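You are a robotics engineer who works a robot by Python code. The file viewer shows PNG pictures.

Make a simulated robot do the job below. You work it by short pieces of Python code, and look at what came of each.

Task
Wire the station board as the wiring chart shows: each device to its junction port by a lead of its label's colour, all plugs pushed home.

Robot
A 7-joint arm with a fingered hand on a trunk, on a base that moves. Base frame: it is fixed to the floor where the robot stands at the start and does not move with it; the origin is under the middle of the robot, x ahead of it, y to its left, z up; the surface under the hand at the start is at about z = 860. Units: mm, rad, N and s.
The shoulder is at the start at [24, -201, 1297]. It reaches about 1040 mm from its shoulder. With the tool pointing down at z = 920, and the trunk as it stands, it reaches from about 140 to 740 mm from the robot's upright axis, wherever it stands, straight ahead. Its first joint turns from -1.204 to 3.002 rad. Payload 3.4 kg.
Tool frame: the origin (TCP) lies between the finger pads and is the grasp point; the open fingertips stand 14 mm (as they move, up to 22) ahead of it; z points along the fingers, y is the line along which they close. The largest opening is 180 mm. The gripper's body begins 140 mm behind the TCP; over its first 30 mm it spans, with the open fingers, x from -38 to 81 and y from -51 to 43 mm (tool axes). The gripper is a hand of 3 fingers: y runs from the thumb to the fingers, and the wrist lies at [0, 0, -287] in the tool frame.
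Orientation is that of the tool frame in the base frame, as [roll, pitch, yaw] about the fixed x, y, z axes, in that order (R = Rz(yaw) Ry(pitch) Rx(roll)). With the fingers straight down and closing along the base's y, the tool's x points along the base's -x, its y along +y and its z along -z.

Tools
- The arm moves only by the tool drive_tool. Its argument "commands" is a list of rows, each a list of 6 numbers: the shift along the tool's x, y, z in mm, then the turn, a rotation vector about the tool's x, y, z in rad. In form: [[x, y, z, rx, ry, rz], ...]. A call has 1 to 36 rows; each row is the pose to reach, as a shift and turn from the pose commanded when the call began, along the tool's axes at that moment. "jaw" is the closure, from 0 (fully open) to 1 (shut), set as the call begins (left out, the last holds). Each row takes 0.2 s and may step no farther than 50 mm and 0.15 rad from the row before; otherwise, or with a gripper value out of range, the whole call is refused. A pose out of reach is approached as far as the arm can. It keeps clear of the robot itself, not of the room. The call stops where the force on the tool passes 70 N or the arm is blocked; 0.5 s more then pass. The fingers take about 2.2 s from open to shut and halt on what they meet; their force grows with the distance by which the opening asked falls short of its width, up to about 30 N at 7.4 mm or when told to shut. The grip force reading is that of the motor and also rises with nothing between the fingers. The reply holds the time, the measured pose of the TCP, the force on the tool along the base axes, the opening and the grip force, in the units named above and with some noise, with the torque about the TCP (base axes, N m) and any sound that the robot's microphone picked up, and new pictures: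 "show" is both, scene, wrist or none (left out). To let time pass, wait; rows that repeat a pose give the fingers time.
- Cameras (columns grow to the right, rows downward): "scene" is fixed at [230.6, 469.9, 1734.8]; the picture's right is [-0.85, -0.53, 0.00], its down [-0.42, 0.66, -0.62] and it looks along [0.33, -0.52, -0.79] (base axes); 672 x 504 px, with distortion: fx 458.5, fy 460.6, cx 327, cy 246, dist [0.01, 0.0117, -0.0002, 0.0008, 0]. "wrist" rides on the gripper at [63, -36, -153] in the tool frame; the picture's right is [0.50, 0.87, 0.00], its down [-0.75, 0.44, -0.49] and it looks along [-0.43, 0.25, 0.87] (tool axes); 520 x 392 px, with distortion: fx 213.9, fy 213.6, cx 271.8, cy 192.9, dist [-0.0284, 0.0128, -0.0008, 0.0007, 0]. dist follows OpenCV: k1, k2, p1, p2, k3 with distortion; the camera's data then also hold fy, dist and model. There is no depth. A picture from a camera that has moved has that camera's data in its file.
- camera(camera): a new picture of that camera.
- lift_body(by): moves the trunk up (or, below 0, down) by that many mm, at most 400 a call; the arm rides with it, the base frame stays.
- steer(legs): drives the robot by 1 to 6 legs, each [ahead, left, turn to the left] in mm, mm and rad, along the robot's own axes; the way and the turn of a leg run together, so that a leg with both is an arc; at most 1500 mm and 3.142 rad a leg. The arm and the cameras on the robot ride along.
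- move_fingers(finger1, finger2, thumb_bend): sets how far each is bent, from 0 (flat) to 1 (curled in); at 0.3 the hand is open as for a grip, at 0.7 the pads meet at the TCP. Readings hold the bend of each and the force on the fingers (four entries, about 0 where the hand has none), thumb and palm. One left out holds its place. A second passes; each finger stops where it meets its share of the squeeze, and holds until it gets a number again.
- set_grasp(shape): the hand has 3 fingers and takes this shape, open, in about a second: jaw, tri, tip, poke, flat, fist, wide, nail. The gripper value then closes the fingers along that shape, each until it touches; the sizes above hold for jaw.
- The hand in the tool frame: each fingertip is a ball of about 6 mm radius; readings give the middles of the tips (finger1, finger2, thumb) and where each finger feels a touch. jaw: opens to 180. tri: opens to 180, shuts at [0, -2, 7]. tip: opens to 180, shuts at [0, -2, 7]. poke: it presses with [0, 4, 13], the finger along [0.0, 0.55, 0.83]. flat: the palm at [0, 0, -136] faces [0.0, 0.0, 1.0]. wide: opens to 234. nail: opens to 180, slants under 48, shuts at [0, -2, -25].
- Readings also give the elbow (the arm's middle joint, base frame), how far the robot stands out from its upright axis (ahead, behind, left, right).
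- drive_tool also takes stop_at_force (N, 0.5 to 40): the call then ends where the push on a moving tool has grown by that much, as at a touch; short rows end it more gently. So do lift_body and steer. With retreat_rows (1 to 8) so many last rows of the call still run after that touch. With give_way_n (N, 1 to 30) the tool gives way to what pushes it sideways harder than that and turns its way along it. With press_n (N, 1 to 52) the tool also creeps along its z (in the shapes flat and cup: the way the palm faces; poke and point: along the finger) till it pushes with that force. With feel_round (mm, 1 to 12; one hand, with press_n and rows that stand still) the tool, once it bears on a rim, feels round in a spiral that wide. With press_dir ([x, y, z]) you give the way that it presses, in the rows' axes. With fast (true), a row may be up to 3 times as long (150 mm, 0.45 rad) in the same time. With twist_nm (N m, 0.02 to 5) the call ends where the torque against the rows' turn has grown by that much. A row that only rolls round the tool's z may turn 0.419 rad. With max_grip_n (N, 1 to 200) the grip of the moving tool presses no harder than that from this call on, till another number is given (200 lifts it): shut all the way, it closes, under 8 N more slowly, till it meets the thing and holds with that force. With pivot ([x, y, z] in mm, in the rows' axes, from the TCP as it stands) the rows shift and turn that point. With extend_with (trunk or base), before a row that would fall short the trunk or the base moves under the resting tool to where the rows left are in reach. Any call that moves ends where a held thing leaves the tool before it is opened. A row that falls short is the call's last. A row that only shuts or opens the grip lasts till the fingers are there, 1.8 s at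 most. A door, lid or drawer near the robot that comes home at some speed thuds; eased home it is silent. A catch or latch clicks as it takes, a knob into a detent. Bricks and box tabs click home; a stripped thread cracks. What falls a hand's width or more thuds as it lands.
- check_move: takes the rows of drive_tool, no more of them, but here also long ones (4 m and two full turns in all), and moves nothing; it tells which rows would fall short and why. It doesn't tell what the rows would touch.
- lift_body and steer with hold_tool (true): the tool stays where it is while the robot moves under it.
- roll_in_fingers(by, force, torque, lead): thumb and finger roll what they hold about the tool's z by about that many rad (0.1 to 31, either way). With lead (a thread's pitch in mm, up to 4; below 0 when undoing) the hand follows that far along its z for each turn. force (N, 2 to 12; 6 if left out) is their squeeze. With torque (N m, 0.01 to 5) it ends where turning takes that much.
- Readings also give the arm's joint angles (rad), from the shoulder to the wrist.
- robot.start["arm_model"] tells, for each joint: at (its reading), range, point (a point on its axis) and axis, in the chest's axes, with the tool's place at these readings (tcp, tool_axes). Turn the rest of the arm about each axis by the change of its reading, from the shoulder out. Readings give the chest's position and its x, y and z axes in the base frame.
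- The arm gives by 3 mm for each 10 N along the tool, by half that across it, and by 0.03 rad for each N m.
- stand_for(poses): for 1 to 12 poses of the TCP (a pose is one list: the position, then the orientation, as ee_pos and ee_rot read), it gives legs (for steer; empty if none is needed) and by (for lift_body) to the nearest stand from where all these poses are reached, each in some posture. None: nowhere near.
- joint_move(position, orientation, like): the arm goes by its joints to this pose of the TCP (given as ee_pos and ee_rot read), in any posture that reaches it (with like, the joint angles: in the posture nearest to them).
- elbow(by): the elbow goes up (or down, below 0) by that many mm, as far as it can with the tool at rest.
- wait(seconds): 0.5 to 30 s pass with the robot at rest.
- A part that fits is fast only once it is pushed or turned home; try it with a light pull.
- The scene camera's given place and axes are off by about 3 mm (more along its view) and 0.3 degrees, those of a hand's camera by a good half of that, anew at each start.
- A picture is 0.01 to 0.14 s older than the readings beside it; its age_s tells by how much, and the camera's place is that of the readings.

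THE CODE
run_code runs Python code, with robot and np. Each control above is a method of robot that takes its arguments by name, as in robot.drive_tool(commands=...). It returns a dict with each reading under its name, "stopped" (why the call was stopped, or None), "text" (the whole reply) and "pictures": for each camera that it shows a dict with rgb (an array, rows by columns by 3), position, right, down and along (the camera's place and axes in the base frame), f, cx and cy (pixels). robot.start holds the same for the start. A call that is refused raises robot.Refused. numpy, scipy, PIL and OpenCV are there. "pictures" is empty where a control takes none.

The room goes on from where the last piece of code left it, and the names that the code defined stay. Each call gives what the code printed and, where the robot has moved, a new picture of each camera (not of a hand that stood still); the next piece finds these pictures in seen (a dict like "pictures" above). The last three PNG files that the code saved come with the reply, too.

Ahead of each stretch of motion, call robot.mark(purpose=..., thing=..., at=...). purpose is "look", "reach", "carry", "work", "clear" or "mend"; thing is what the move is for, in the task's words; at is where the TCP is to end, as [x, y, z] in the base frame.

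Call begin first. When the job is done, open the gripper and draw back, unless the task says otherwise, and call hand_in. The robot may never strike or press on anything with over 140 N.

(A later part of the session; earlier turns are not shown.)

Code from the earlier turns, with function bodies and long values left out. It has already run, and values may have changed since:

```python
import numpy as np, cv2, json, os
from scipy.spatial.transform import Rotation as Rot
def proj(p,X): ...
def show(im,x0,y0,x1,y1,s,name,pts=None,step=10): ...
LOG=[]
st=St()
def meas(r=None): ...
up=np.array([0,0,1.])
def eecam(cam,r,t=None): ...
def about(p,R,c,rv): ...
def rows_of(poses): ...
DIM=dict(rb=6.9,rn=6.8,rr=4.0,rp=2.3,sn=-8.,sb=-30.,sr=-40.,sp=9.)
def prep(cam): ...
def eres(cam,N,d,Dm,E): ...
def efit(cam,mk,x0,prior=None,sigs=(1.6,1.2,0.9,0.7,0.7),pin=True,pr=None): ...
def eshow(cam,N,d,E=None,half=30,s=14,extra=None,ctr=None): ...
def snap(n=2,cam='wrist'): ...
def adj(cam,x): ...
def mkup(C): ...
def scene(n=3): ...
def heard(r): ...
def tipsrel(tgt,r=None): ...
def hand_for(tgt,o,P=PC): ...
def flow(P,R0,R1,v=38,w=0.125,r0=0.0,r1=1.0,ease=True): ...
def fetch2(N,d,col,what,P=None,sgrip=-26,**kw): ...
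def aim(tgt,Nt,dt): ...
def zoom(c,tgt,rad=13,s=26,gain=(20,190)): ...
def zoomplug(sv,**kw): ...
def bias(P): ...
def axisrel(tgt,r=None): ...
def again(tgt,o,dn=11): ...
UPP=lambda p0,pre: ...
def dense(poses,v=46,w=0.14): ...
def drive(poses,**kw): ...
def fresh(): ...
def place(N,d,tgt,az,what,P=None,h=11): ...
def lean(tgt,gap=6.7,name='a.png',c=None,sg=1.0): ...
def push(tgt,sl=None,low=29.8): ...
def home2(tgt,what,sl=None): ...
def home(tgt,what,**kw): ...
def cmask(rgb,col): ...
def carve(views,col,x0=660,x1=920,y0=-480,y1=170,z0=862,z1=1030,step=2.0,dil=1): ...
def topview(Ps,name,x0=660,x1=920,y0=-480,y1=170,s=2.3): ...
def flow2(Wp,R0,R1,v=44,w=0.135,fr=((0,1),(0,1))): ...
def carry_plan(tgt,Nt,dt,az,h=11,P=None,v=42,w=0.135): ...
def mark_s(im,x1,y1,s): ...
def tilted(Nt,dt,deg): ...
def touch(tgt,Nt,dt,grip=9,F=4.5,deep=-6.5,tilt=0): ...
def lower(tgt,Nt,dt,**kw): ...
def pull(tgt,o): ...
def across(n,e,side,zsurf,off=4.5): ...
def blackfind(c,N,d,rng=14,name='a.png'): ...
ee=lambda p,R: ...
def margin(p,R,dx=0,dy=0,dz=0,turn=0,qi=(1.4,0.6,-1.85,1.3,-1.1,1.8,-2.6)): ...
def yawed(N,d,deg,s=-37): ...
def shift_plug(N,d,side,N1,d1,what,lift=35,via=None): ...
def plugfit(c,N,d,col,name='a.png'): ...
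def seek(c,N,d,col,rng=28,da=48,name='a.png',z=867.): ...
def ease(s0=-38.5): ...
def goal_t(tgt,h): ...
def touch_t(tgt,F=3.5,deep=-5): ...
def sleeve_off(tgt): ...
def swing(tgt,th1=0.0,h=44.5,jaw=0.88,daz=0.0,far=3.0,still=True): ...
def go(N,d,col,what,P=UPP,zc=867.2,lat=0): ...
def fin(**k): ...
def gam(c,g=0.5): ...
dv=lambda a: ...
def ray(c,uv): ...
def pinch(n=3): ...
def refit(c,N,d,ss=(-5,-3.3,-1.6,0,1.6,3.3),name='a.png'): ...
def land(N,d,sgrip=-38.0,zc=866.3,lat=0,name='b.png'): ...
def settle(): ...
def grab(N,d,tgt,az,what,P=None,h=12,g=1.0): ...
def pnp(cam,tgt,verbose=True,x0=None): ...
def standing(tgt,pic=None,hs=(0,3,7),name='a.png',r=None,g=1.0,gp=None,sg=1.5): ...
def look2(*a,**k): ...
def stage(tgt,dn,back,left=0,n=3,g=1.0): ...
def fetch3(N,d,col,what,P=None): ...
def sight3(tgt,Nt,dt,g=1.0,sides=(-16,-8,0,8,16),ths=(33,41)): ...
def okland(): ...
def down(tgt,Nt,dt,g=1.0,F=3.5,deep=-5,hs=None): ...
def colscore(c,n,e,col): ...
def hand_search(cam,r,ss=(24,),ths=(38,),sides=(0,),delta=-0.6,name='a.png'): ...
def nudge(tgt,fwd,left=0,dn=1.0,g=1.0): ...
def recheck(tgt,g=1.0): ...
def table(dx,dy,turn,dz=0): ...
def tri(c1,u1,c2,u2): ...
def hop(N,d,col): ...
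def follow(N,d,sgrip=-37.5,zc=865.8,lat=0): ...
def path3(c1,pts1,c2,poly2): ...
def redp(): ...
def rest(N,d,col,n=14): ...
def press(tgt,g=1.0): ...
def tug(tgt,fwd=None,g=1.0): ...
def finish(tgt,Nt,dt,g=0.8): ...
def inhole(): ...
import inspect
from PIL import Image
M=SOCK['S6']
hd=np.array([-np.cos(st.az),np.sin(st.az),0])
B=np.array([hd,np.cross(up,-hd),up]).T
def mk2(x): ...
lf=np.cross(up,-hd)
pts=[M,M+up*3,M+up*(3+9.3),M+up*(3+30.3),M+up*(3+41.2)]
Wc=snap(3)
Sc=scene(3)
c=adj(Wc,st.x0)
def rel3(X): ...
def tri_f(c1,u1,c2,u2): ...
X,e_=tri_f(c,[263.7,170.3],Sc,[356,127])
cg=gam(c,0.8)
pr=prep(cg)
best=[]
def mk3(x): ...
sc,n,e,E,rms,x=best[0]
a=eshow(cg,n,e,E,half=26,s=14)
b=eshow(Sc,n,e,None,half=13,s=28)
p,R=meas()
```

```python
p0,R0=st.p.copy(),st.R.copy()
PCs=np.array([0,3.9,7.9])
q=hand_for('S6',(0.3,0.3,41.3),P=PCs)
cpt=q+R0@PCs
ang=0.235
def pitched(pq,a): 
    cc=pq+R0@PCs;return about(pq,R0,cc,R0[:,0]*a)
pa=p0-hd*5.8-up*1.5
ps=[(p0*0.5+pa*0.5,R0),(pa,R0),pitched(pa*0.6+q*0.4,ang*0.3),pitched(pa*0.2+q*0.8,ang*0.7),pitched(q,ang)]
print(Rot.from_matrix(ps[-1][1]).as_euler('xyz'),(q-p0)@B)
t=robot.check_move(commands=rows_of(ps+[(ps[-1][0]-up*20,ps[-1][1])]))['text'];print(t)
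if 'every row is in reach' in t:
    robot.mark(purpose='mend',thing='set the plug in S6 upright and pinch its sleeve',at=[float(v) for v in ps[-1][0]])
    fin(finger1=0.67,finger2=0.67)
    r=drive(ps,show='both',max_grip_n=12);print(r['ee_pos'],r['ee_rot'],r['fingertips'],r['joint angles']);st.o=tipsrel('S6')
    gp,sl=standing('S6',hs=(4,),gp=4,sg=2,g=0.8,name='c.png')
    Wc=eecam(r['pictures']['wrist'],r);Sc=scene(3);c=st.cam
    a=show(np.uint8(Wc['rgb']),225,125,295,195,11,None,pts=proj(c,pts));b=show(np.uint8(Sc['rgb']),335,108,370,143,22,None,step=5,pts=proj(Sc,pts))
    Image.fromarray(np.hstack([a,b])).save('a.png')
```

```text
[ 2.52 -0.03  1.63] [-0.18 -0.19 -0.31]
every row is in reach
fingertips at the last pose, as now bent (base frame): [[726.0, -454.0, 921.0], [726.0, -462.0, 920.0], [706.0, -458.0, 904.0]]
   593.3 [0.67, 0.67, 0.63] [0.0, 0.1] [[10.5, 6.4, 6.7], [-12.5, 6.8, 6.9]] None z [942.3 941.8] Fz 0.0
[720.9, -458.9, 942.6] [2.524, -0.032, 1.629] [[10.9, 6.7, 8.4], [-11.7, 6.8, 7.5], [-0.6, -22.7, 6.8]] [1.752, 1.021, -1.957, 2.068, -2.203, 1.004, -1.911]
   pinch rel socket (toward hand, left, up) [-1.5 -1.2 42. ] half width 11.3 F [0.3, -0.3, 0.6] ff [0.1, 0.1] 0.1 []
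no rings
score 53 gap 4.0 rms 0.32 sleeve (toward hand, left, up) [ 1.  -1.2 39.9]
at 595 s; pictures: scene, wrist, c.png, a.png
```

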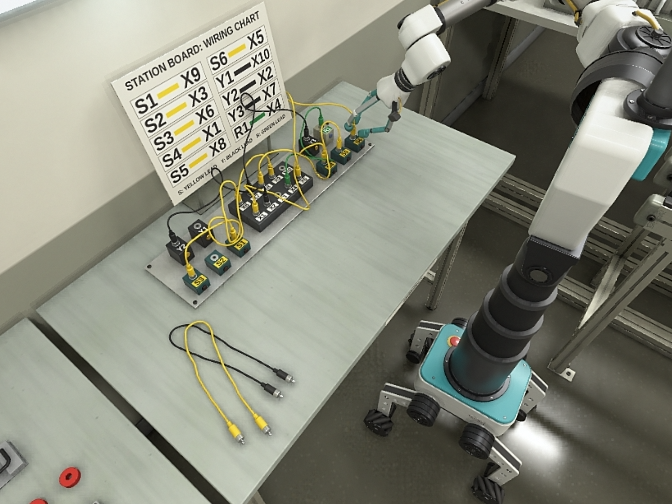

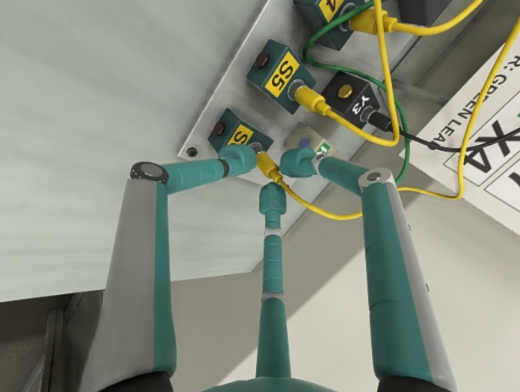

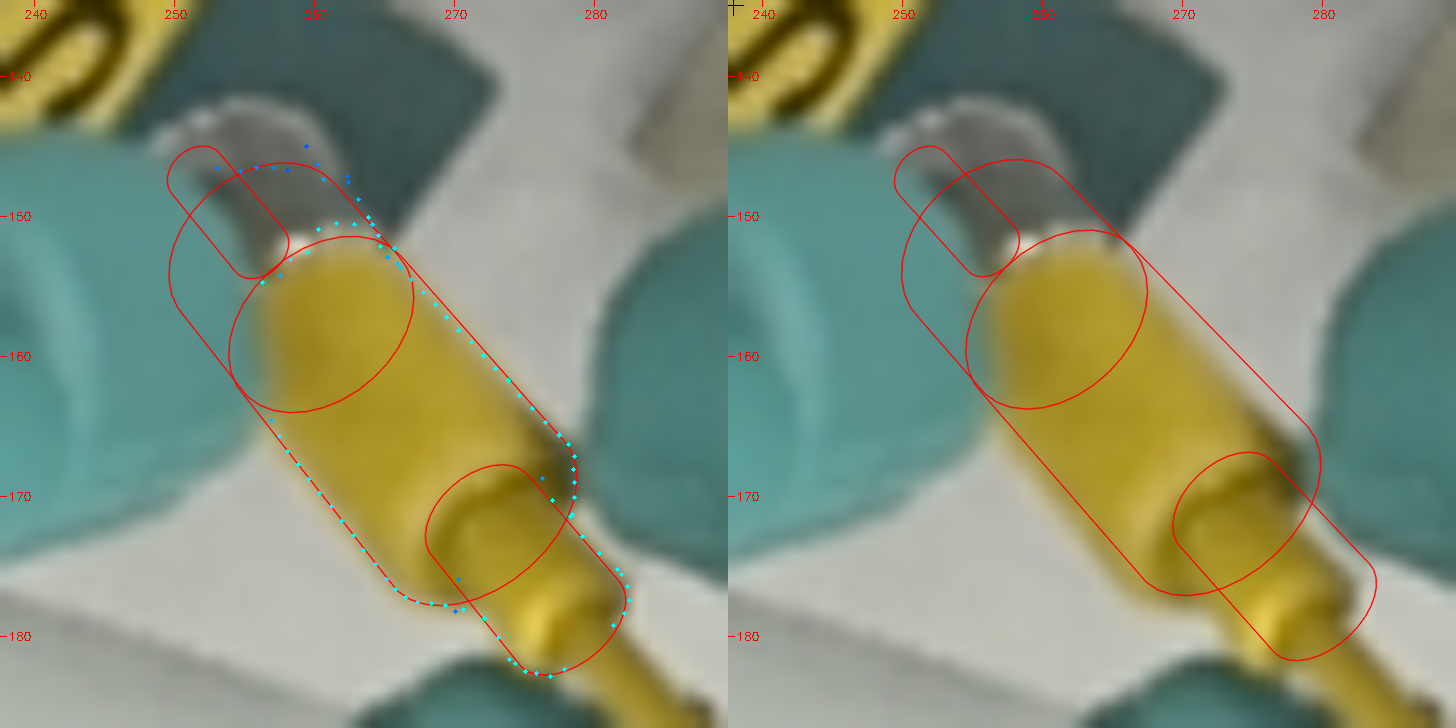

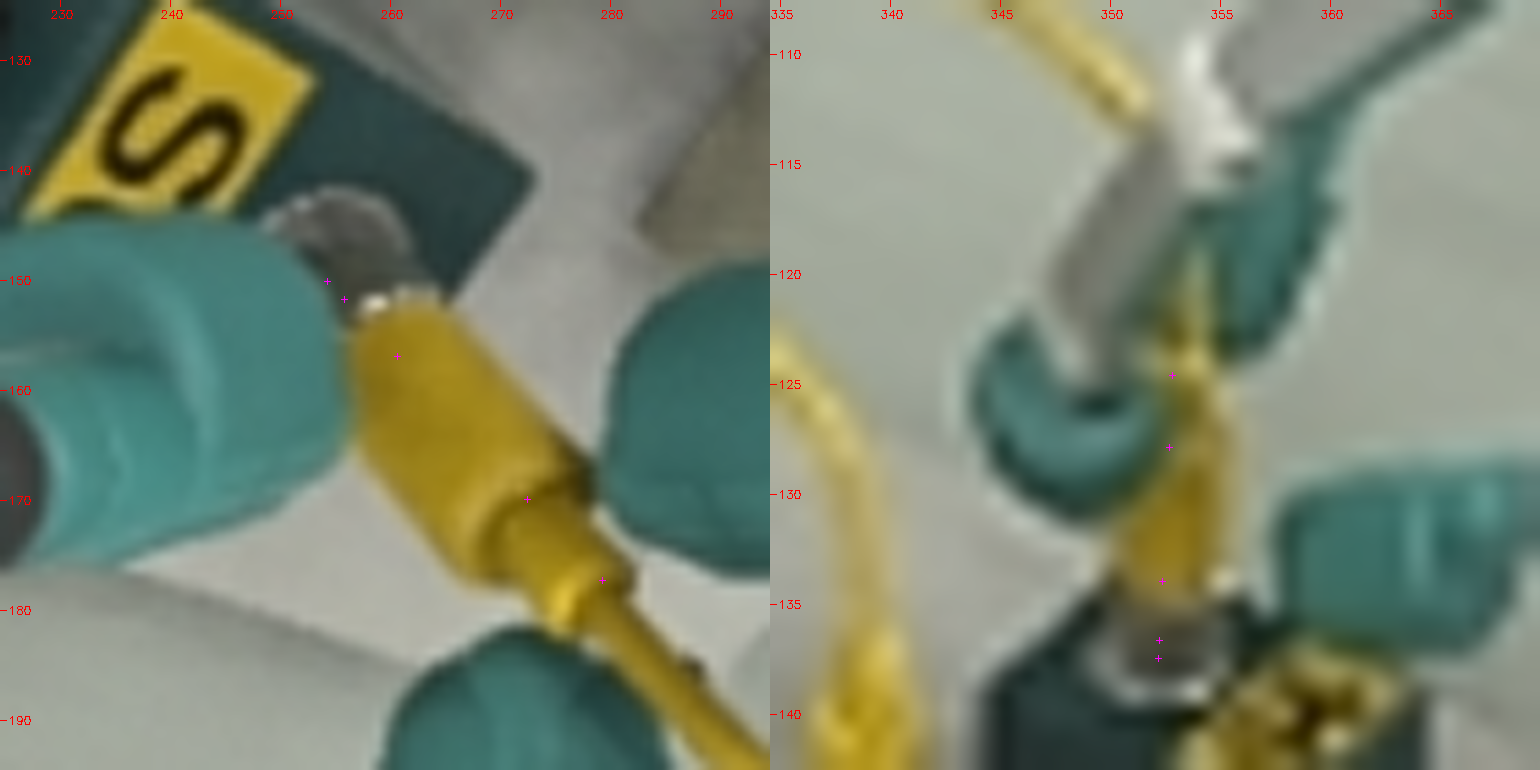

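```python
fin(finger1=0.693,finger2=0.693);o=tipsrel('S6')
if min(st.r['finger forces'][:2])<3.2: fin(finger1=0.7,finger2=0.7);o=tipsrel('S6')
T=np.array(st.r['fingertips'][:2]);C=np.array(st.r['touch'][:2]);p,R=meas();print('touch - tip',((C-T)@R.T@B).round(1))
robot.mark(purpose='work',thing='press the plug home in S6',at=[float(v) for v in st.p-up*14+hd*3])
o=stage('S6',7.0,float(np.clip(1.9-0.8*o[0],0.3,4)),left=float(np.clip(-0.5*o[1],-1,1)),g=0.8)
T=np.array(st.r['fingertips'][:2]);C=np.array(st.r['touch'][:2]);p,R=meas();print('touch - tip',((C-T)@R.T@B).round(1),st.snap)
```

```text
596.0 [0.69, 0.69, 0.63] [3.6, 3.7] [[8.3, 3.1, 7.6], [-8.2, 3.1, 7.3]] [[4.0, 2.2, 4.9], [-3.1, 1.6, 7.0], None] z [939.1 938.8] Fz 0.49
   pinch rel socket (toward hand, left, up) [ 2.1  0.2 40.9] half width 8.2 F [0.5, -0.8, 0.6] ff [3.6, 3.7] 0.0 []
touch - tip [[ 2.4 -4.3  1.5]
 [ 1.2  5.2 -0.5]]
597.2 None [[9.5, 6.2, 7.1], [-9.4, 5.1, 8.9]]
   pinch rel socket (toward hand, left, up) [-0.5 -0.5 36.8] half width 9.4 F [-0.3, 0.0, 7.1] ff [2.6, 4.1] 0.1 []
no rings
score 47 gap 0.7 rms 0.36 sleeve (toward hand, left, up) [-1.7 -2.8 36.5]
touch - tip [[ 0.7 -4.2 -4.3]
 [-0.6  3.9 -2. ]] False
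at 597 s; pictures: scene, wrist, a.png
```

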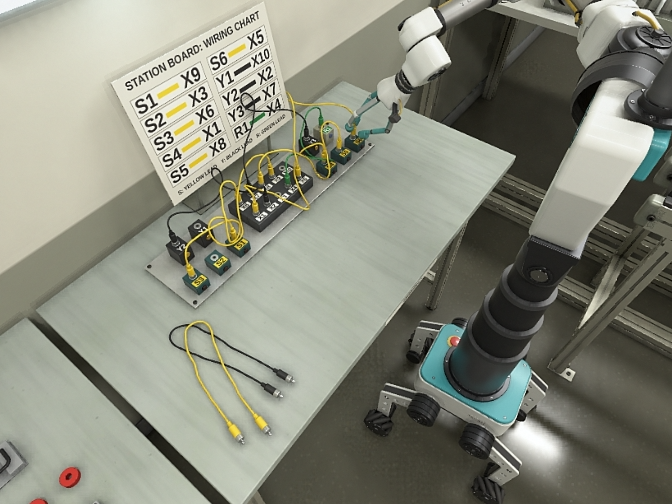

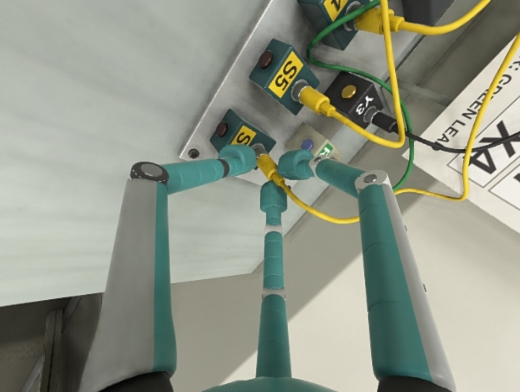

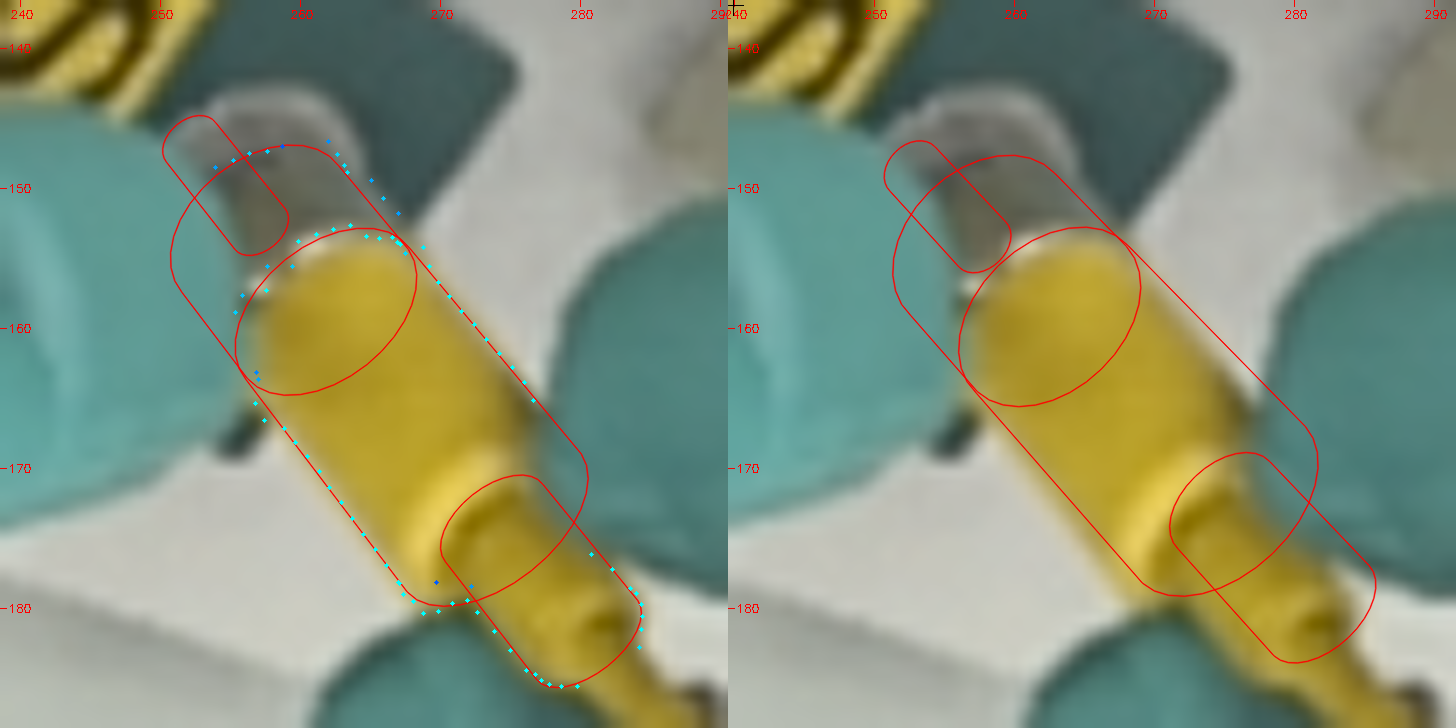

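```python
idx=[i for i,L in enumerate(LOG) if any('snap' in h for h in heard(L))]
for i in idx[6:]:
    for L in LOG[i-2:i+1]:
        T=np.array(L['fingertips'][:2]);print(L['time'],'roll %.2f'%L['ee_rot'][0],'Fz',L['force'][2],L['finger forces'][:2],T.tolist(),'hw %.1f'%(np.linalg.norm(T[0]-T[1])/2),L['bend'][:2],L.get('touch') and L['touch'][:2])
    print()
for L in LOG[-16:]:
    T=np.array(L['fingertips'][:2]);print(L['time'],'roll %.2f'%L['ee_rot'][0],'Fz',L['force'][2],L['finger forces'][:2],T.tolist(),'hw %.1f'%(np.linalg.norm(T[0]-T[1])/2),L['bend'][:2],L.get('touch') and L['touch'][:2])
```

```text
391.7 roll 2.49 Fz 3.9 [5.7, 5.1] [[8.9, 2.3, 8.9], [-4.8, 8.4, 8.1]] hw 7.5 [0.69, 0.69] [[6.4, 4.7, 9.9], [-1.4, 8.5, 9.2]]
392.7 roll 2.49 Fz 9.3 [8.1, 4.7] [[11.1, 3.4, 9.4], [-4.1, 10.1, 7.3]] hw 8.4 [0.67, 0.69] [[7.9, 6.0, 12.5], [-1.2, 9.2, 10.3]]
393.5 roll 2.49 Fz 9.8 [8.6, 5.0] [[10.6, 4.7, 8.8], [-4.1, 10.1, 7.3]] hw 7.9 [0.67, 0.69] [[9.0, 6.0, 11.9], [-0.8, 8.9, 11.1]]

411.9 roll 2.38 Fz 4.4 [3.6, 3.7] [[6.2, 7.2, 7.8], [-5.1, 6.7, 8.2]] hw 5.7 [0.69, 0.69] [[4.8, 5.7, 9.4], [-4.0, 6.9, 8.8]]
413.8 roll 2.37 Fz 11.5 [6.4, 5.9] [[6.7, 9.0, 7.3], [-5.6, 9.2, 8.0]] hw 6.2 [0.68, 0.68] [[6.0, 9.5, 9.4], [-4.4, 9.2, 9.2]]
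414.7 roll 2.37 Fz 12.0 [6.2, 7.0] [[6.7, 9.0, 7.3], [-5.6, 9.2, 8.0]] hw 6.2 [0.68, 0.68] [[6.8, 8.6, 8.7], [-5.1, 8.7, 8.7]]

430.8 roll 2.44 Fz 2.5 [3.4, 3.5] [[7.2, 2.1, 7.1], [-7.5, 11.8, 8.5]] hw 8.8 [0.7, 0.67] [[3.3, 3.2, 8.3], [-4.0, 7.6, 9.0]]
432.0 roll 2.44 Fz 8.6 [5.3, 5.1] [[9.1, 3.7, 7.0], [-5.6, 13.1, 8.3]] hw 8.7 [0.69, 0.68] [[6.0, 6.0, 8.9], [-3.2, 10.0, 9.7]]
433.1 roll 2.44 Fz 10.8 [7.3, 5.4] [[10.3, 5.3, 8.3], [-4.4, 14.7, 8.4]] hw 8.7 [0.68, 0.67] [[6.9, 7.3, 10.5], [-2.8, 11.4, 9.8]]

451.6 roll 2.47 Fz 3.0 [3.5, 3.5] [[7.5, 6.6, 7.4], [-8.1, 8.3, 8.6]] hw 7.9 [0.68, 0.67] [[3.3, 8.2, 7.6], [-3.8, 8.1, 8.9]]
452.5 roll 2.47 Fz 8.5 [4.7, 5.3] [[7.8, 8.8, 8.5], [-8.5, 12.2, 8.7]] hw 8.3 [0.68, 0.67] [[3.6, 9.1, 8.7], [-5.7, 11.0, 11.8]]
453.9 roll 2.47 Fz 9.2 [5.3, 4.8] [[8.4, 10.8, 8.5], [-8.2, 14.7, 8.9]] hw 8.5 [0.67, 0.66] [[5.5, 11.2, 10.1], [-4.8, 12.6, 11.0]]

482.8 roll 2.46 Fz 8.4 [4.9, 7.4] [[5.5, 12.3, 8.8], [-7.5, 4.5, 9.0]] hw 7.6 [0.68, 0.68] [[2.2, 10.4, 9.2], [-5.3, 7.2, 11.1]]
483.9 roll 2.45 Fz 15.3 [7.6, 10.3] [[3.7, 13.9, 7.9], [-10.7, 6.2, 9.3]] hw 8.2 [0.68, 0.67] [[1.0, 11.8, 10.3], [-8.0, 6.4, 10.9]]
485.3 roll 2.45 Fz 17.0 [6.5, 11.5] [[3.0, 15.4, 8.3], [-12.3, 9.6, 8.8]] hw 8.2 [0.68, 0.66] [[1.1, 13.5, 9.9], [-8.7, 8.9, 10.8]]

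503.0 roll 2.47 Fz 2.6 [4.8, 4.9] [[6.7, 9.0, 8.4], [-9.0, 3.2, 7.8]] hw 8.4 [0.68, 0.69] [[3.2, 8.1, 8.0], [-5.0, 4.8, 8.1]]
504.1 roll 2.47 Fz 8.9 [4.8, 8.2] [[4.9, 10.2, 7.7], [-8.9, 5.0, 8.1]] hw 7.4 [0.68, 0.68] [[0.4, 9.5, 9.8], [-6.9, 5.7, 10.3]]
505.3 roll 2.46 Fz 10.5 [5.5, 7.8] [[2.6, 12.2, 7.0], [-12.3, 5.7, 7.9]] hw 8.1 [0.69, 0.67] [[0.6, 10.8, 9.2], [-8.8, 7.3, 10.9]]

522.1 roll 2.41 Fz 3.3 [5.1, 5.1] [[6.1, 5.2, 8.0], [-9.3, 5.1, 7.7]] hw 7.7 [0.69, 0.68] [[3.4, 4.6, 8.5], [-5.1, 5.1, 7.9]]
523.3 roll 2.40 Fz 7.8 [6.6, 6.2] [[7.9, 7.3, 9.0], [-9.4, 8.8, 7.4]] hw 8.7 [0.68, 0.68] [[4.1, 7.1, 9.0], [-5.4, 6.4, 9.0]]
524.6 roll 2.40 Fz 9.3 [6.5, 5.4] [[7.3, 10.0, 7.8], [-8.9, 9.3, 8.0]] hw 8.1 [0.68, 0.67] [[4.8, 9.7, 9.7], [-5.6, 9.5, 8.5]]

540.6 roll 2.51 Fz 2.6 [5.0, 5.0] [[6.4, 6.6, 8.3], [-7.7, 3.2, 7.3]] hw 7.3 [0.68, 0.69] [[3.2, 6.8, 8.5], [-5.0, 5.5, 8.1]]
541.7 roll 2.50 Fz 8.0 [5.2, 7.6] [[6.1, 11.0, 8.4], [-8.0, 5.4, 7.2]] hw 7.6 [0.68, 0.68] [[2.1, 9.9, 7.6], [-6.0, 5.4, 10.9]]
542.9 roll 2.50 Fz 11.5 [5.6, 8.4] [[4.4, 11.2, 6.9], [-11.2, 6.5, 8.3]] hw 8.2 [0.69, 0.67] [[2.8, 9.5, 8.9], [-7.2, 6.9, 11.2]]

561.0 roll 2.34 Fz 5.1 [4.7, 4.8] [[7.3, 6.3, 8.2], [-5.3, 5.0, 6.8]] hw 6.4 [0.68, 0.7] [[5.7, 5.4, 8.3], [-2.7, 4.6, 9.1]]
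562.2 roll 2.34 Fz 11.2 [6.0, 6.1] [[8.5, 11.1, 8.4], [-6.1, 9.1, 8.1]] hw 7.4 [0.67, 0.69] [[5.9, 9.8, 10.2], [-4.0, 7.3, 9.7]]
563.1 roll 2.33 Fz 12.7 [6.4, 6.6] [[8.1, 12.3, 9.2], [-5.3, 10.1, 8.0]] hw 6.8 [0.67, 0.68] [[7.0, 11.3, 10.2], [-4.8, 9.4, 9.3]]

580.0 roll 2.29 Fz 0.1 [0.8, 0.5] [[10.9, 6.7, 8.0], [-8.8, 0.1, 7.7]] hw 10.4 [0.67, 0.69] [[6.0, 8.0, 10.0], [-5.3, 2.1, 14.2]]
580.9 roll 2.29 Fz 0.4 [0.0, 0.1] [[14.6, 8.4, 6.7], [-15.7, 7.9, 7.0]] hw 15.2 [0.65, 0.65] None
582.0 roll 2.29 Fz -0.4 [0.0, 0.0] [[14.6, 8.4, 6.7], [-15.2, 9.0, 7.3]] hw 14.9 [0.65, 0.65] None
582.6 roll 2.29 Fz -0.3 [0.0, 0.0] [[14.6, 8.4, 6.7], [-15.2, 9.0, 7.3]] hw 14.9 [0.65, 0.65] None
583.9 roll 2.29 Fz 1.9 [3.5, 3.5] [[7.7, 3.7, 7.8], [-8.1, 4.0, 8.4]] hw 7.9 [0.69, 0.69] [[4.1, 3.4, 6.6], [-4.5, 3.5, 8.1]]
584.9 roll 2.29 Fz 2.1 [3.0, 3.2] [[7.6, 5.2, 6.5], [-6.8, 5.0, 6.8]] hw 7.2 [0.69, 0.69] [[4.2, 3.0, 6.1], [-3.4, 2.6, 6.8]]
586.4 roll 2.28 Fz 8.0 [3.0, 4.3] [[10.5, 8.6, 7.9], [-6.2, 9.3, 7.4]] hw 8.4 [0.67, 0.69] [[6.6, 4.5, 9.3], [-3.9, 5.8, 7.4]]
587.6 roll 2.29 Fz 1.2 [1.4, 1.6] [[14.2, 6.4, 9.1], [-9.2, 6.0, 7.2]] hw 11.7 [0.65, 0.68] [[9.2, 5.7, 7.5], [-4.3, 5.9, 7.2]]
588.8 roll 2.29 Fz 0.3 [0.0, 0.0] [[17.1, 9.2, 8.3], [-15.9, 7.9, 6.9]] hw 16.5 [0.64, 0.65] None
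589.8 roll 2.29 Fz 0.4 [0.0, 0.0] [[17.5, 10.2, 7.8], [-15.9, 7.9, 6.9]] hw 16.7 [0.64, 0.65] None
591.0 roll 2.29 Fz 1.9 [3.7, 3.3] [[7.4, 4.2, 8.0], [-8.0, 4.2, 8.0]] hw 7.7 [0.69, 0.69] [[3.3, 2.7, 6.2], [-3.3, 1.7, 7.1]]
592.1 roll 2.29 Fz 2.1 [0.0, 0.1] [[3.2, 4.4, 5.4], [-2.9, 3.8, 5.9]] hw 3.1 [0.71, 0.71] [None, None]
593.3 roll 2.29 Fz 0.4 [0.0, 0.1] [[10.5, 6.4, 6.7], [-12.5, 6.8, 6.9]] hw 11.5 [0.67, 0.67] None
594.9 roll 2.52 Fz 0.6 [0.1, 0.1] [[10.9, 6.7, 8.4], [-11.7, 6.8, 7.5]] hw 11.3 [0.67, 0.67] None
596.0 roll 2.52 Fz 0.6 [3.6, 3.7] [[8.3, 3.1, 7.6], [-8.2, 3.1, 7.3]] hw 8.3 [0.69, 0.69] [[4.0, 2.2, 4.9], [-3.1, 1.6, 7.0]]
597.2 roll 2.52 Fz 7.1 [2.6, 4.1] [[9.5, 6.2, 7.1], [-9.4, 5.1, 8.9]] hw 9.5 [0.68, 0.68] [[5.1, 3.3, 10.1], [-5.6, 4.3, 10.9]]
at 597 s; pictures: none, as the robot has not moved
```

```python
r=drive([(st.p+lf*0.6,st.R)],max_grip_n=17)
fin(finger1=0.705,finger2=0.705);o=tipsrel('S6')
T=np.array(st.r['fingertips'][:2]);C=np.array(st.r['touch'][:2]);p,R=meas();print('touch - tip',((C-T)@R.T@B).round(1))
fresh();gp,sl=standing('S6',hs=(2,),gp=2.5,g=0.8,name='c.png')
```

```text
599.0 [0.69, 0.69, 0.63] [8.2, 3.8] [[8.5, 1.7, 7.8], [-7.3, 2.2, 9.2]] [[5.2, -0.9, 9.3], [-4.1, 0.2, 8.8], None] z [934.2 932.9] Fz 6.7
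   pinch rel socket (toward hand, left, up) [ 1.   2.  35.5] half width 7.9 F [3.8, 0.3, 7.1] ff [8.2, 3.8] 0.0 []
touch - tip [[ 1.3 -3.2 -2.8]
 [ 1.8  3.3 -0.8]]
no rings
score 52 gap 2.2 rms 0.29 sleeve (toward hand, left, up) [ 6.2  1.9 37.6]
at 599 s; pictures: scene, wrist, c.png
```

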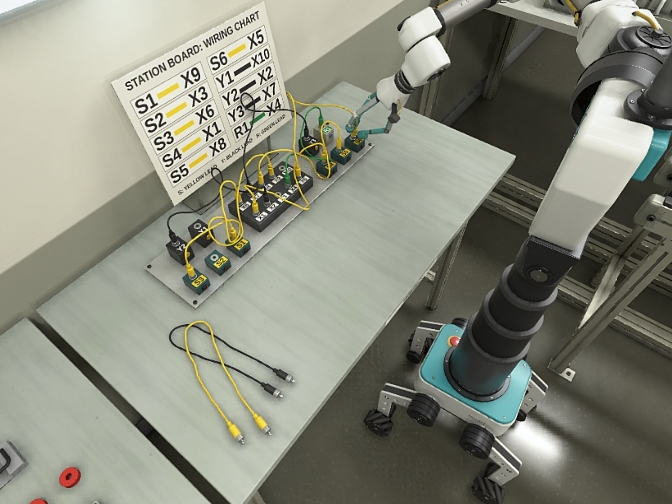

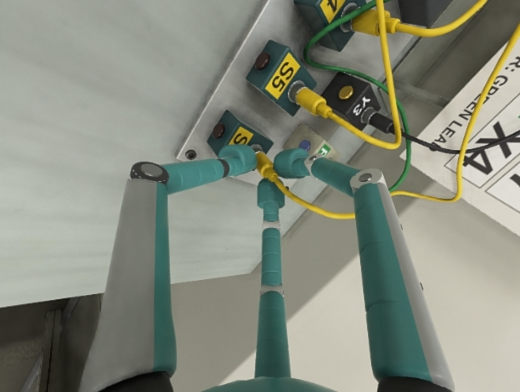

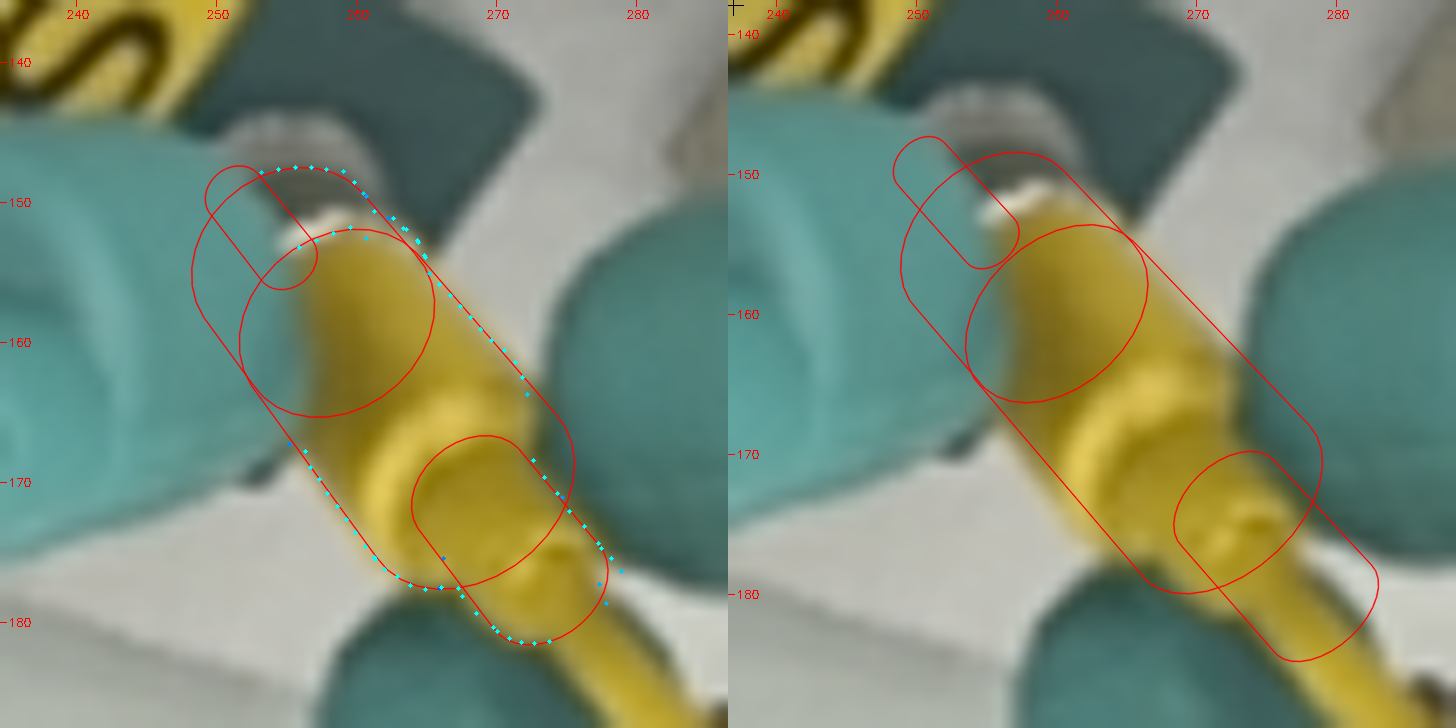

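```python
fin(thumb_bend=0.675);o=tipsrel('S6');print(st.r['fingertips'],st.r['finger forces'],st.r['bend'])
p,R=meas();print(rel3(np.array(st.r['fingertips'])@R.T+p+st.dp))
fresh();gp,sl=standing('S6',hs=(2,),gp=2.5,g=0.8,name='c.png')
Wc=eecam(st.r['pictures']['wrist'],st.r);Sc=scene(3);c=st.cam
a=show(np.uint8(Wc['rgb']),225,125,295,195,11,None,pts=proj(c,pts));b=show(np.uint8(Sc['rgb']),335,108,370,143,22,None,step=5,pts=proj(Sc,pts))
Image.fromarray(np.hstack([a,b])).save('a.png')
```

```text
600.3 [0.69, 0.69, 0.65] [4.8, 7.3] [[7.2, 2.5, 6.7], [-7.0, 4.3, 8.9]] [[4.9, 0.0, 9.0], [-4.5, 1.0, 9.1], [-0.8, -12.2, 8.9]] z [936.7 935.6] Fz 5.74
   pinch rel socket (toward hand, left, up) [ 0.6  1.1 38.1] half width 7.1 F [3.5, -0.5, 7.8] ff [4.8, 7.3] 4.0 []
[[7.2, 2.5, 6.7], [-7.0, 4.3, 8.9], [0.3, -14.5, 6.8]] [4.8, 7.3, 0.1, 0.1, 4.0, 0.0] [0.69, 0.69, 0.65]
[[ 3.4  9.  40.1]
 [ 1.1 -5.2 39. ]
 [17.3  2.8 29.9]]
no rings
score 44 gap 3.0 rms 0.29 sleeve (toward hand, left, up) [ 4.4 -0.5 38.7]
at 600 s; pictures: scene, wrist, c.png, a.png
```

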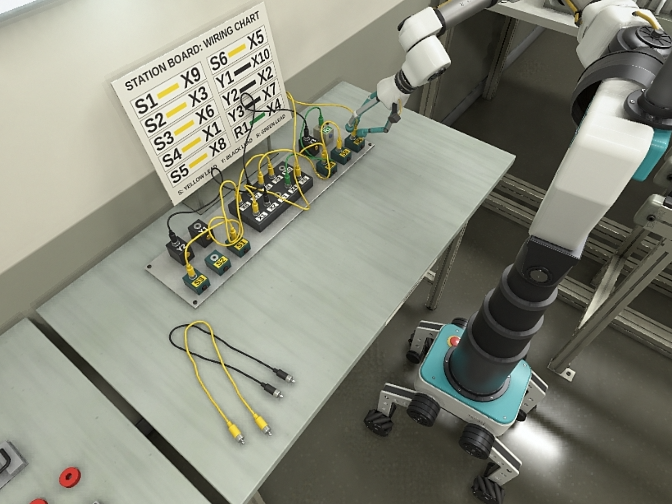

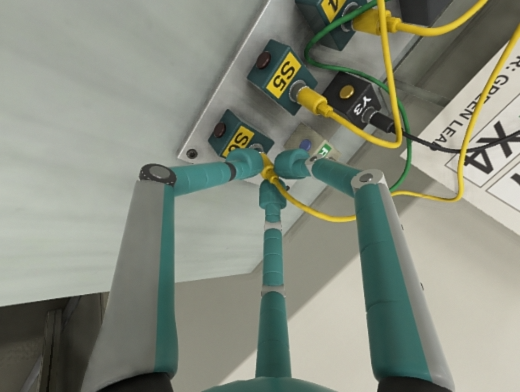

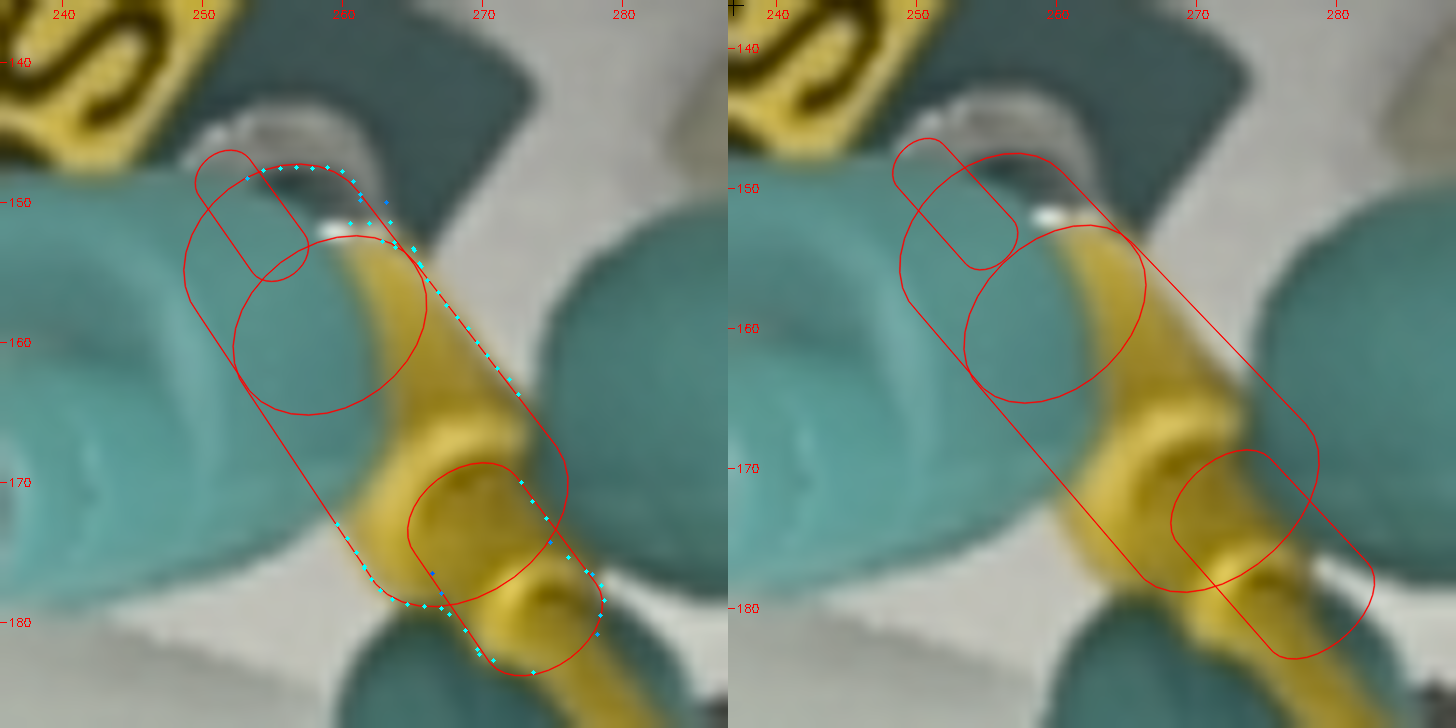

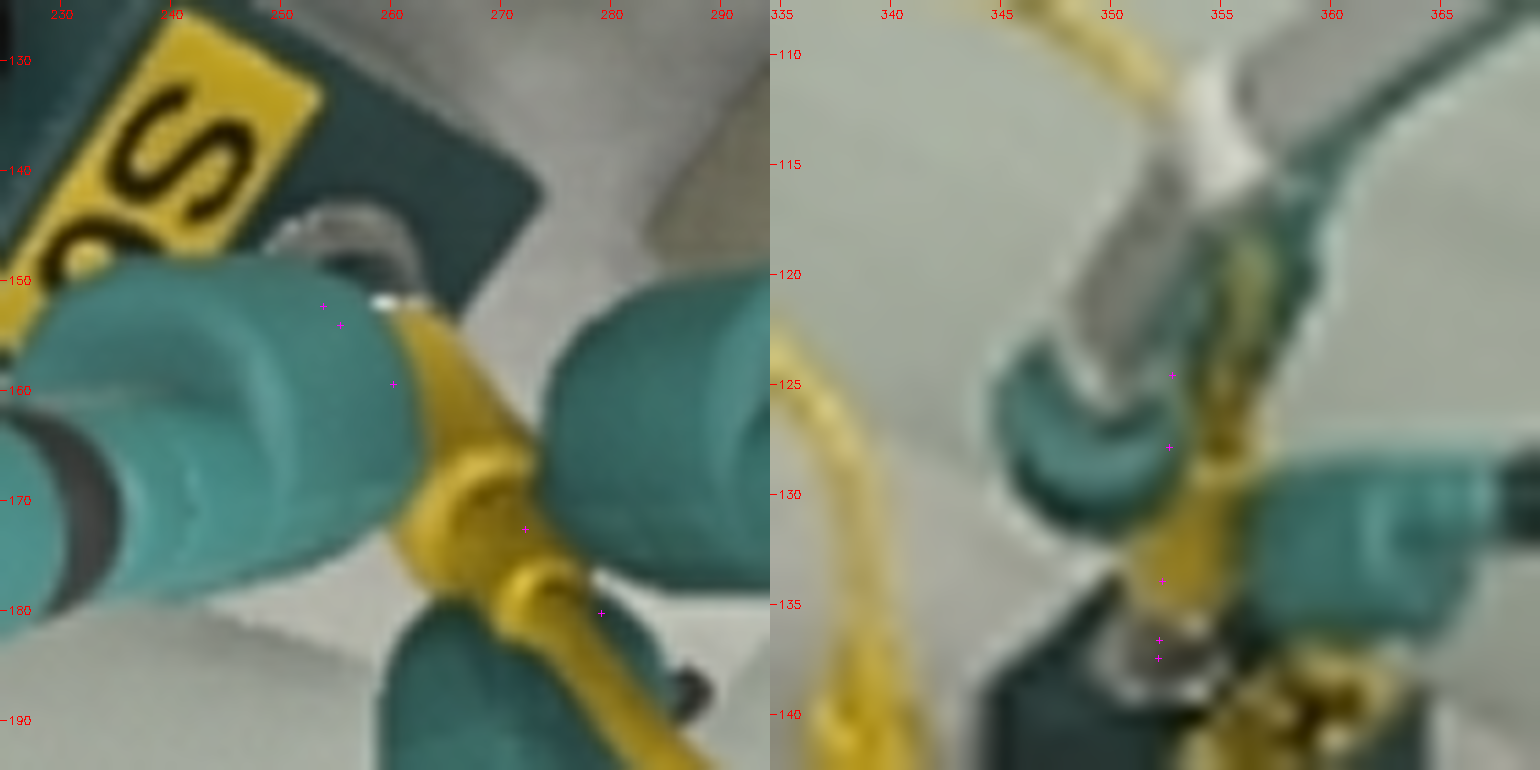

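```python
robot.mark(purpose='work',thing='press the plug home in S6',at=[float(v) for v in st.p-up*8-hd*3])
o=stage('S6',4.0,-3.5,left=0.3,g=0.8);print(st.r['fingertips'],st.r['finger forces'],st.r.get('touch'),st.snap)
Wc=eecam(st.r['pictures']['wrist'],st.r);Sc=scene(3);c=st.cam
a=show(np.uint8(Wc['rgb']),225,125,295,195,11,None,pts=proj(c,pts));b=show(np.uint8(Sc['rgb']),335,108,370,143,22,None,step=5,pts=proj(Sc,pts))
Image.fromarray(np.hstack([a,b])).save('b.png')
```

```text
601.5 None [[5.5, 4.9, 8.3], [-8.8, 4.2, 6.7]]
   pinch rel socket (toward hand, left, up) [-2.3  0.2 36. ] half width 7.2 F [-1.4, -1.0, 12.1] ff [6.7, 7.6] 6.4 []
no rings
score 40 gap 1.3 rms 0.29 sleeve (toward hand, left, up) [ 2.5 -0.3 37.2]
[[5.5, 4.9, 8.3], [-8.8, 4.2, 6.7], [0.2, -15.2, 7.7]] [6.7, 7.6, 0.0, 0.1, 6.4, 0.0] [[3.5, 1.6, 9.2], [-7.5, 1.1, 8.7], [0.5, -10.4, 9.6]] False
at 602 s; pictures: scene, wrist, a.png, b.png
```

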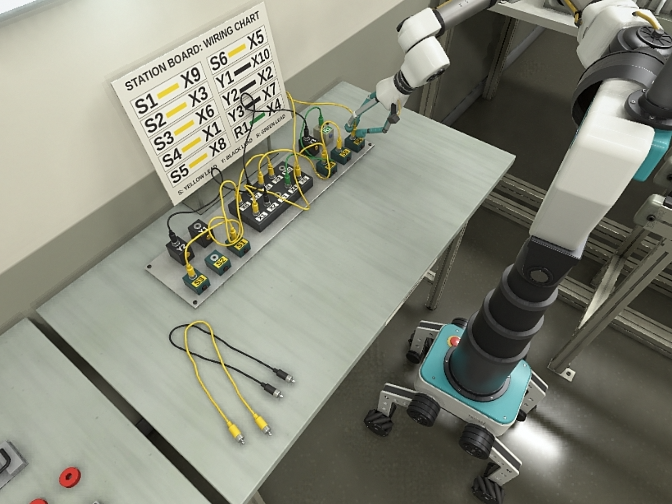

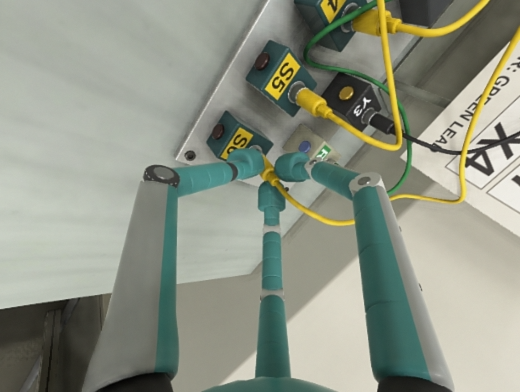

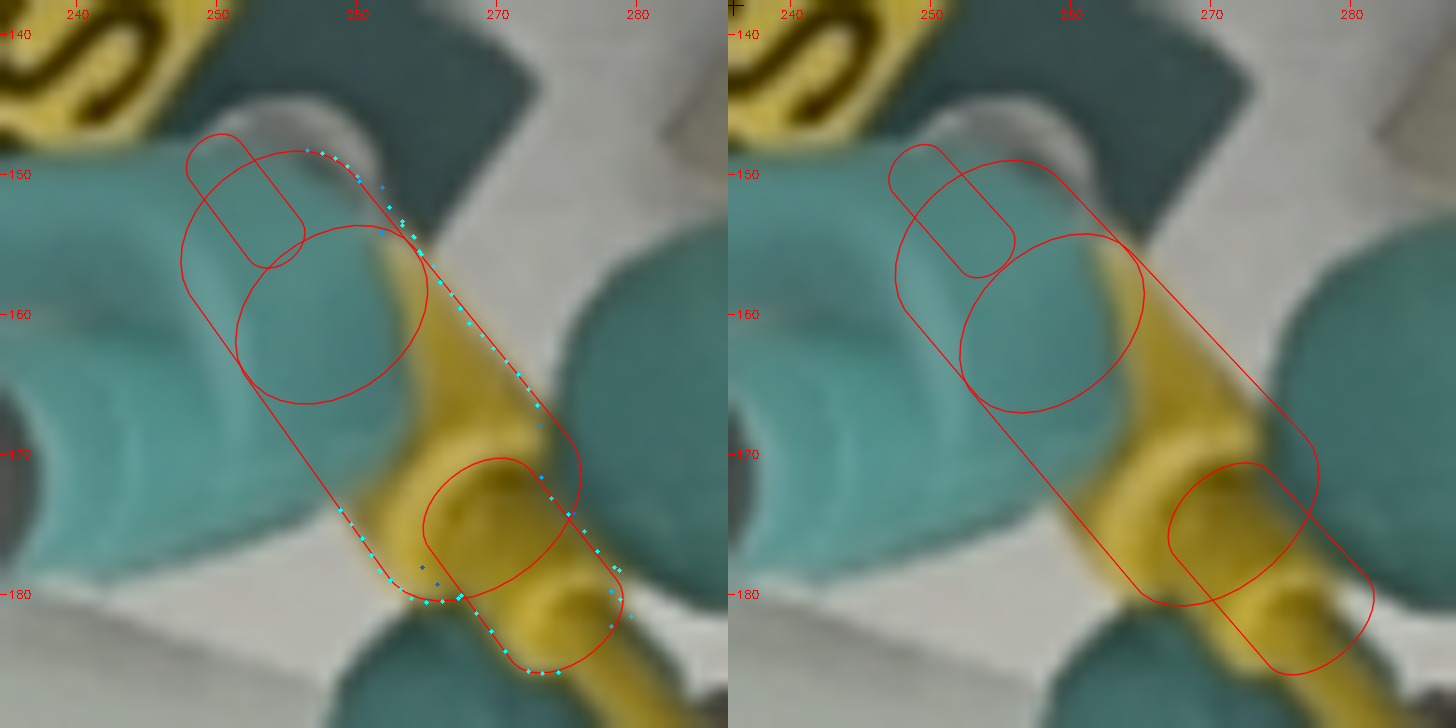

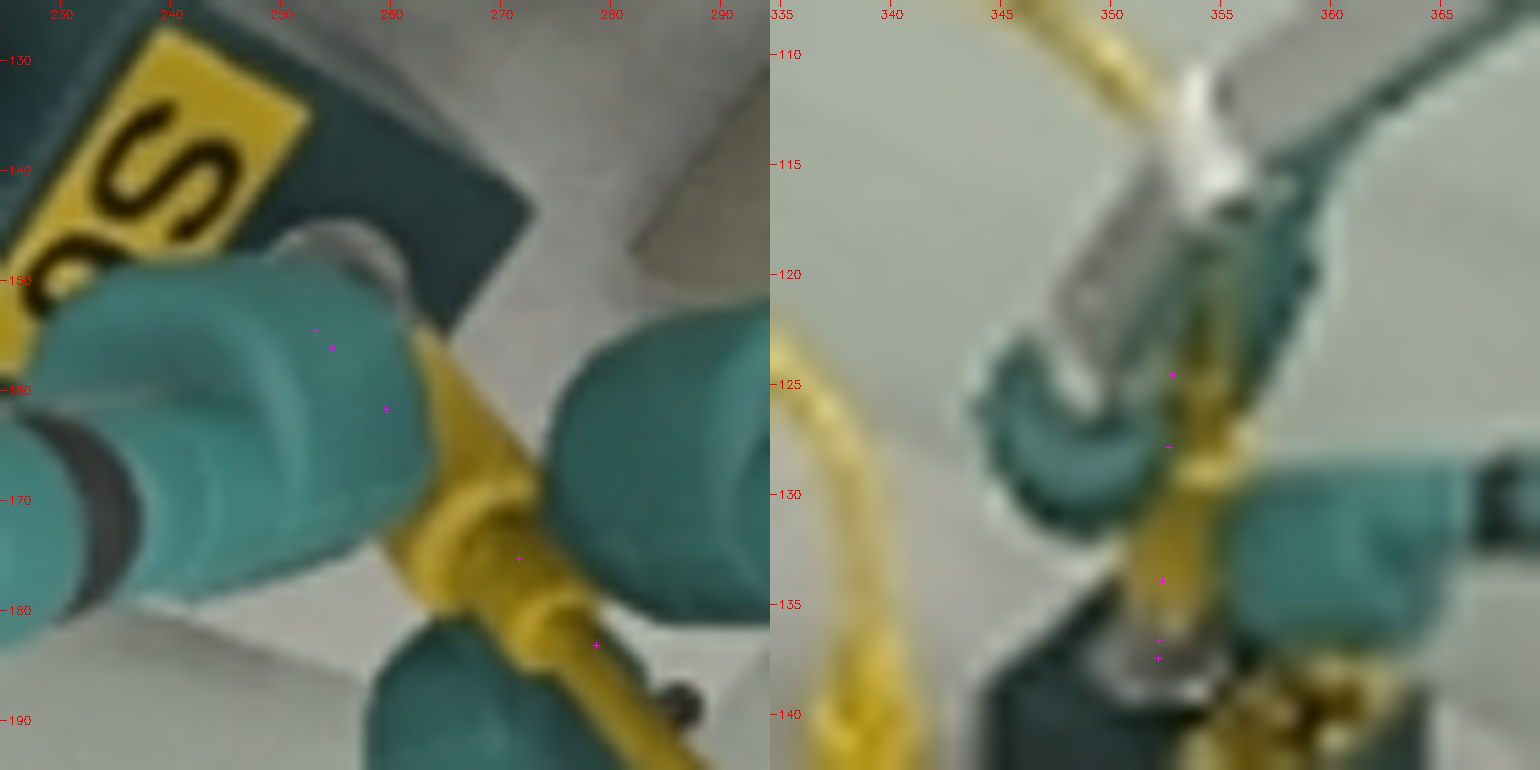

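```python
o=stage('S6',4.5,-0.5,left=0.5,g=0.8);print(st.r['fingertips'],st.r['finger forces'],st.r.get('touch'),st.snap)
Wc=eecam(st.r['pictures']['wrist'],st.r);Sc=scene(3);c=st.cam
a=show(np.uint8(Wc['rgb']),225,125,295,195,11,None,pts=proj(c,pts));b=show(np.uint8(Sc['rgb']),335,108,370,143,22,None,step=5,pts=proj(Sc,pts))
Image.fromarray(np.hstack([a,b])).save('b.png')
```

```text
602.7 None [[8.8, 3.8, 7.9], [-6.2, 6.1, 9.0]]
   pinch rel socket (toward hand, left, up) [-4.4  2.6 32.6] half width 7.5 F [1.6, -0.8, 11.5] ff [6.0, 8.3] 7.2 ['heard: snap']
no rings
score 47 gap -0.6 rms 0.24 sleeve (toward hand, left, up) [-0.1  1.5 35.4]
[[8.8, 3.8, 7.9], [-6.2, 6.1, 9.0], [-0.5, -13.7, 8.2]] [6.0, 8.3, 0.0, 0.0, 7.2, 0.1] [[6.6, 0.6, 8.9], [-3.7, 2.7, 10.0], [0.0, -11.4, 10.1]] True
at 603 s; pictures: scene, wrist, a.png, b.png
```

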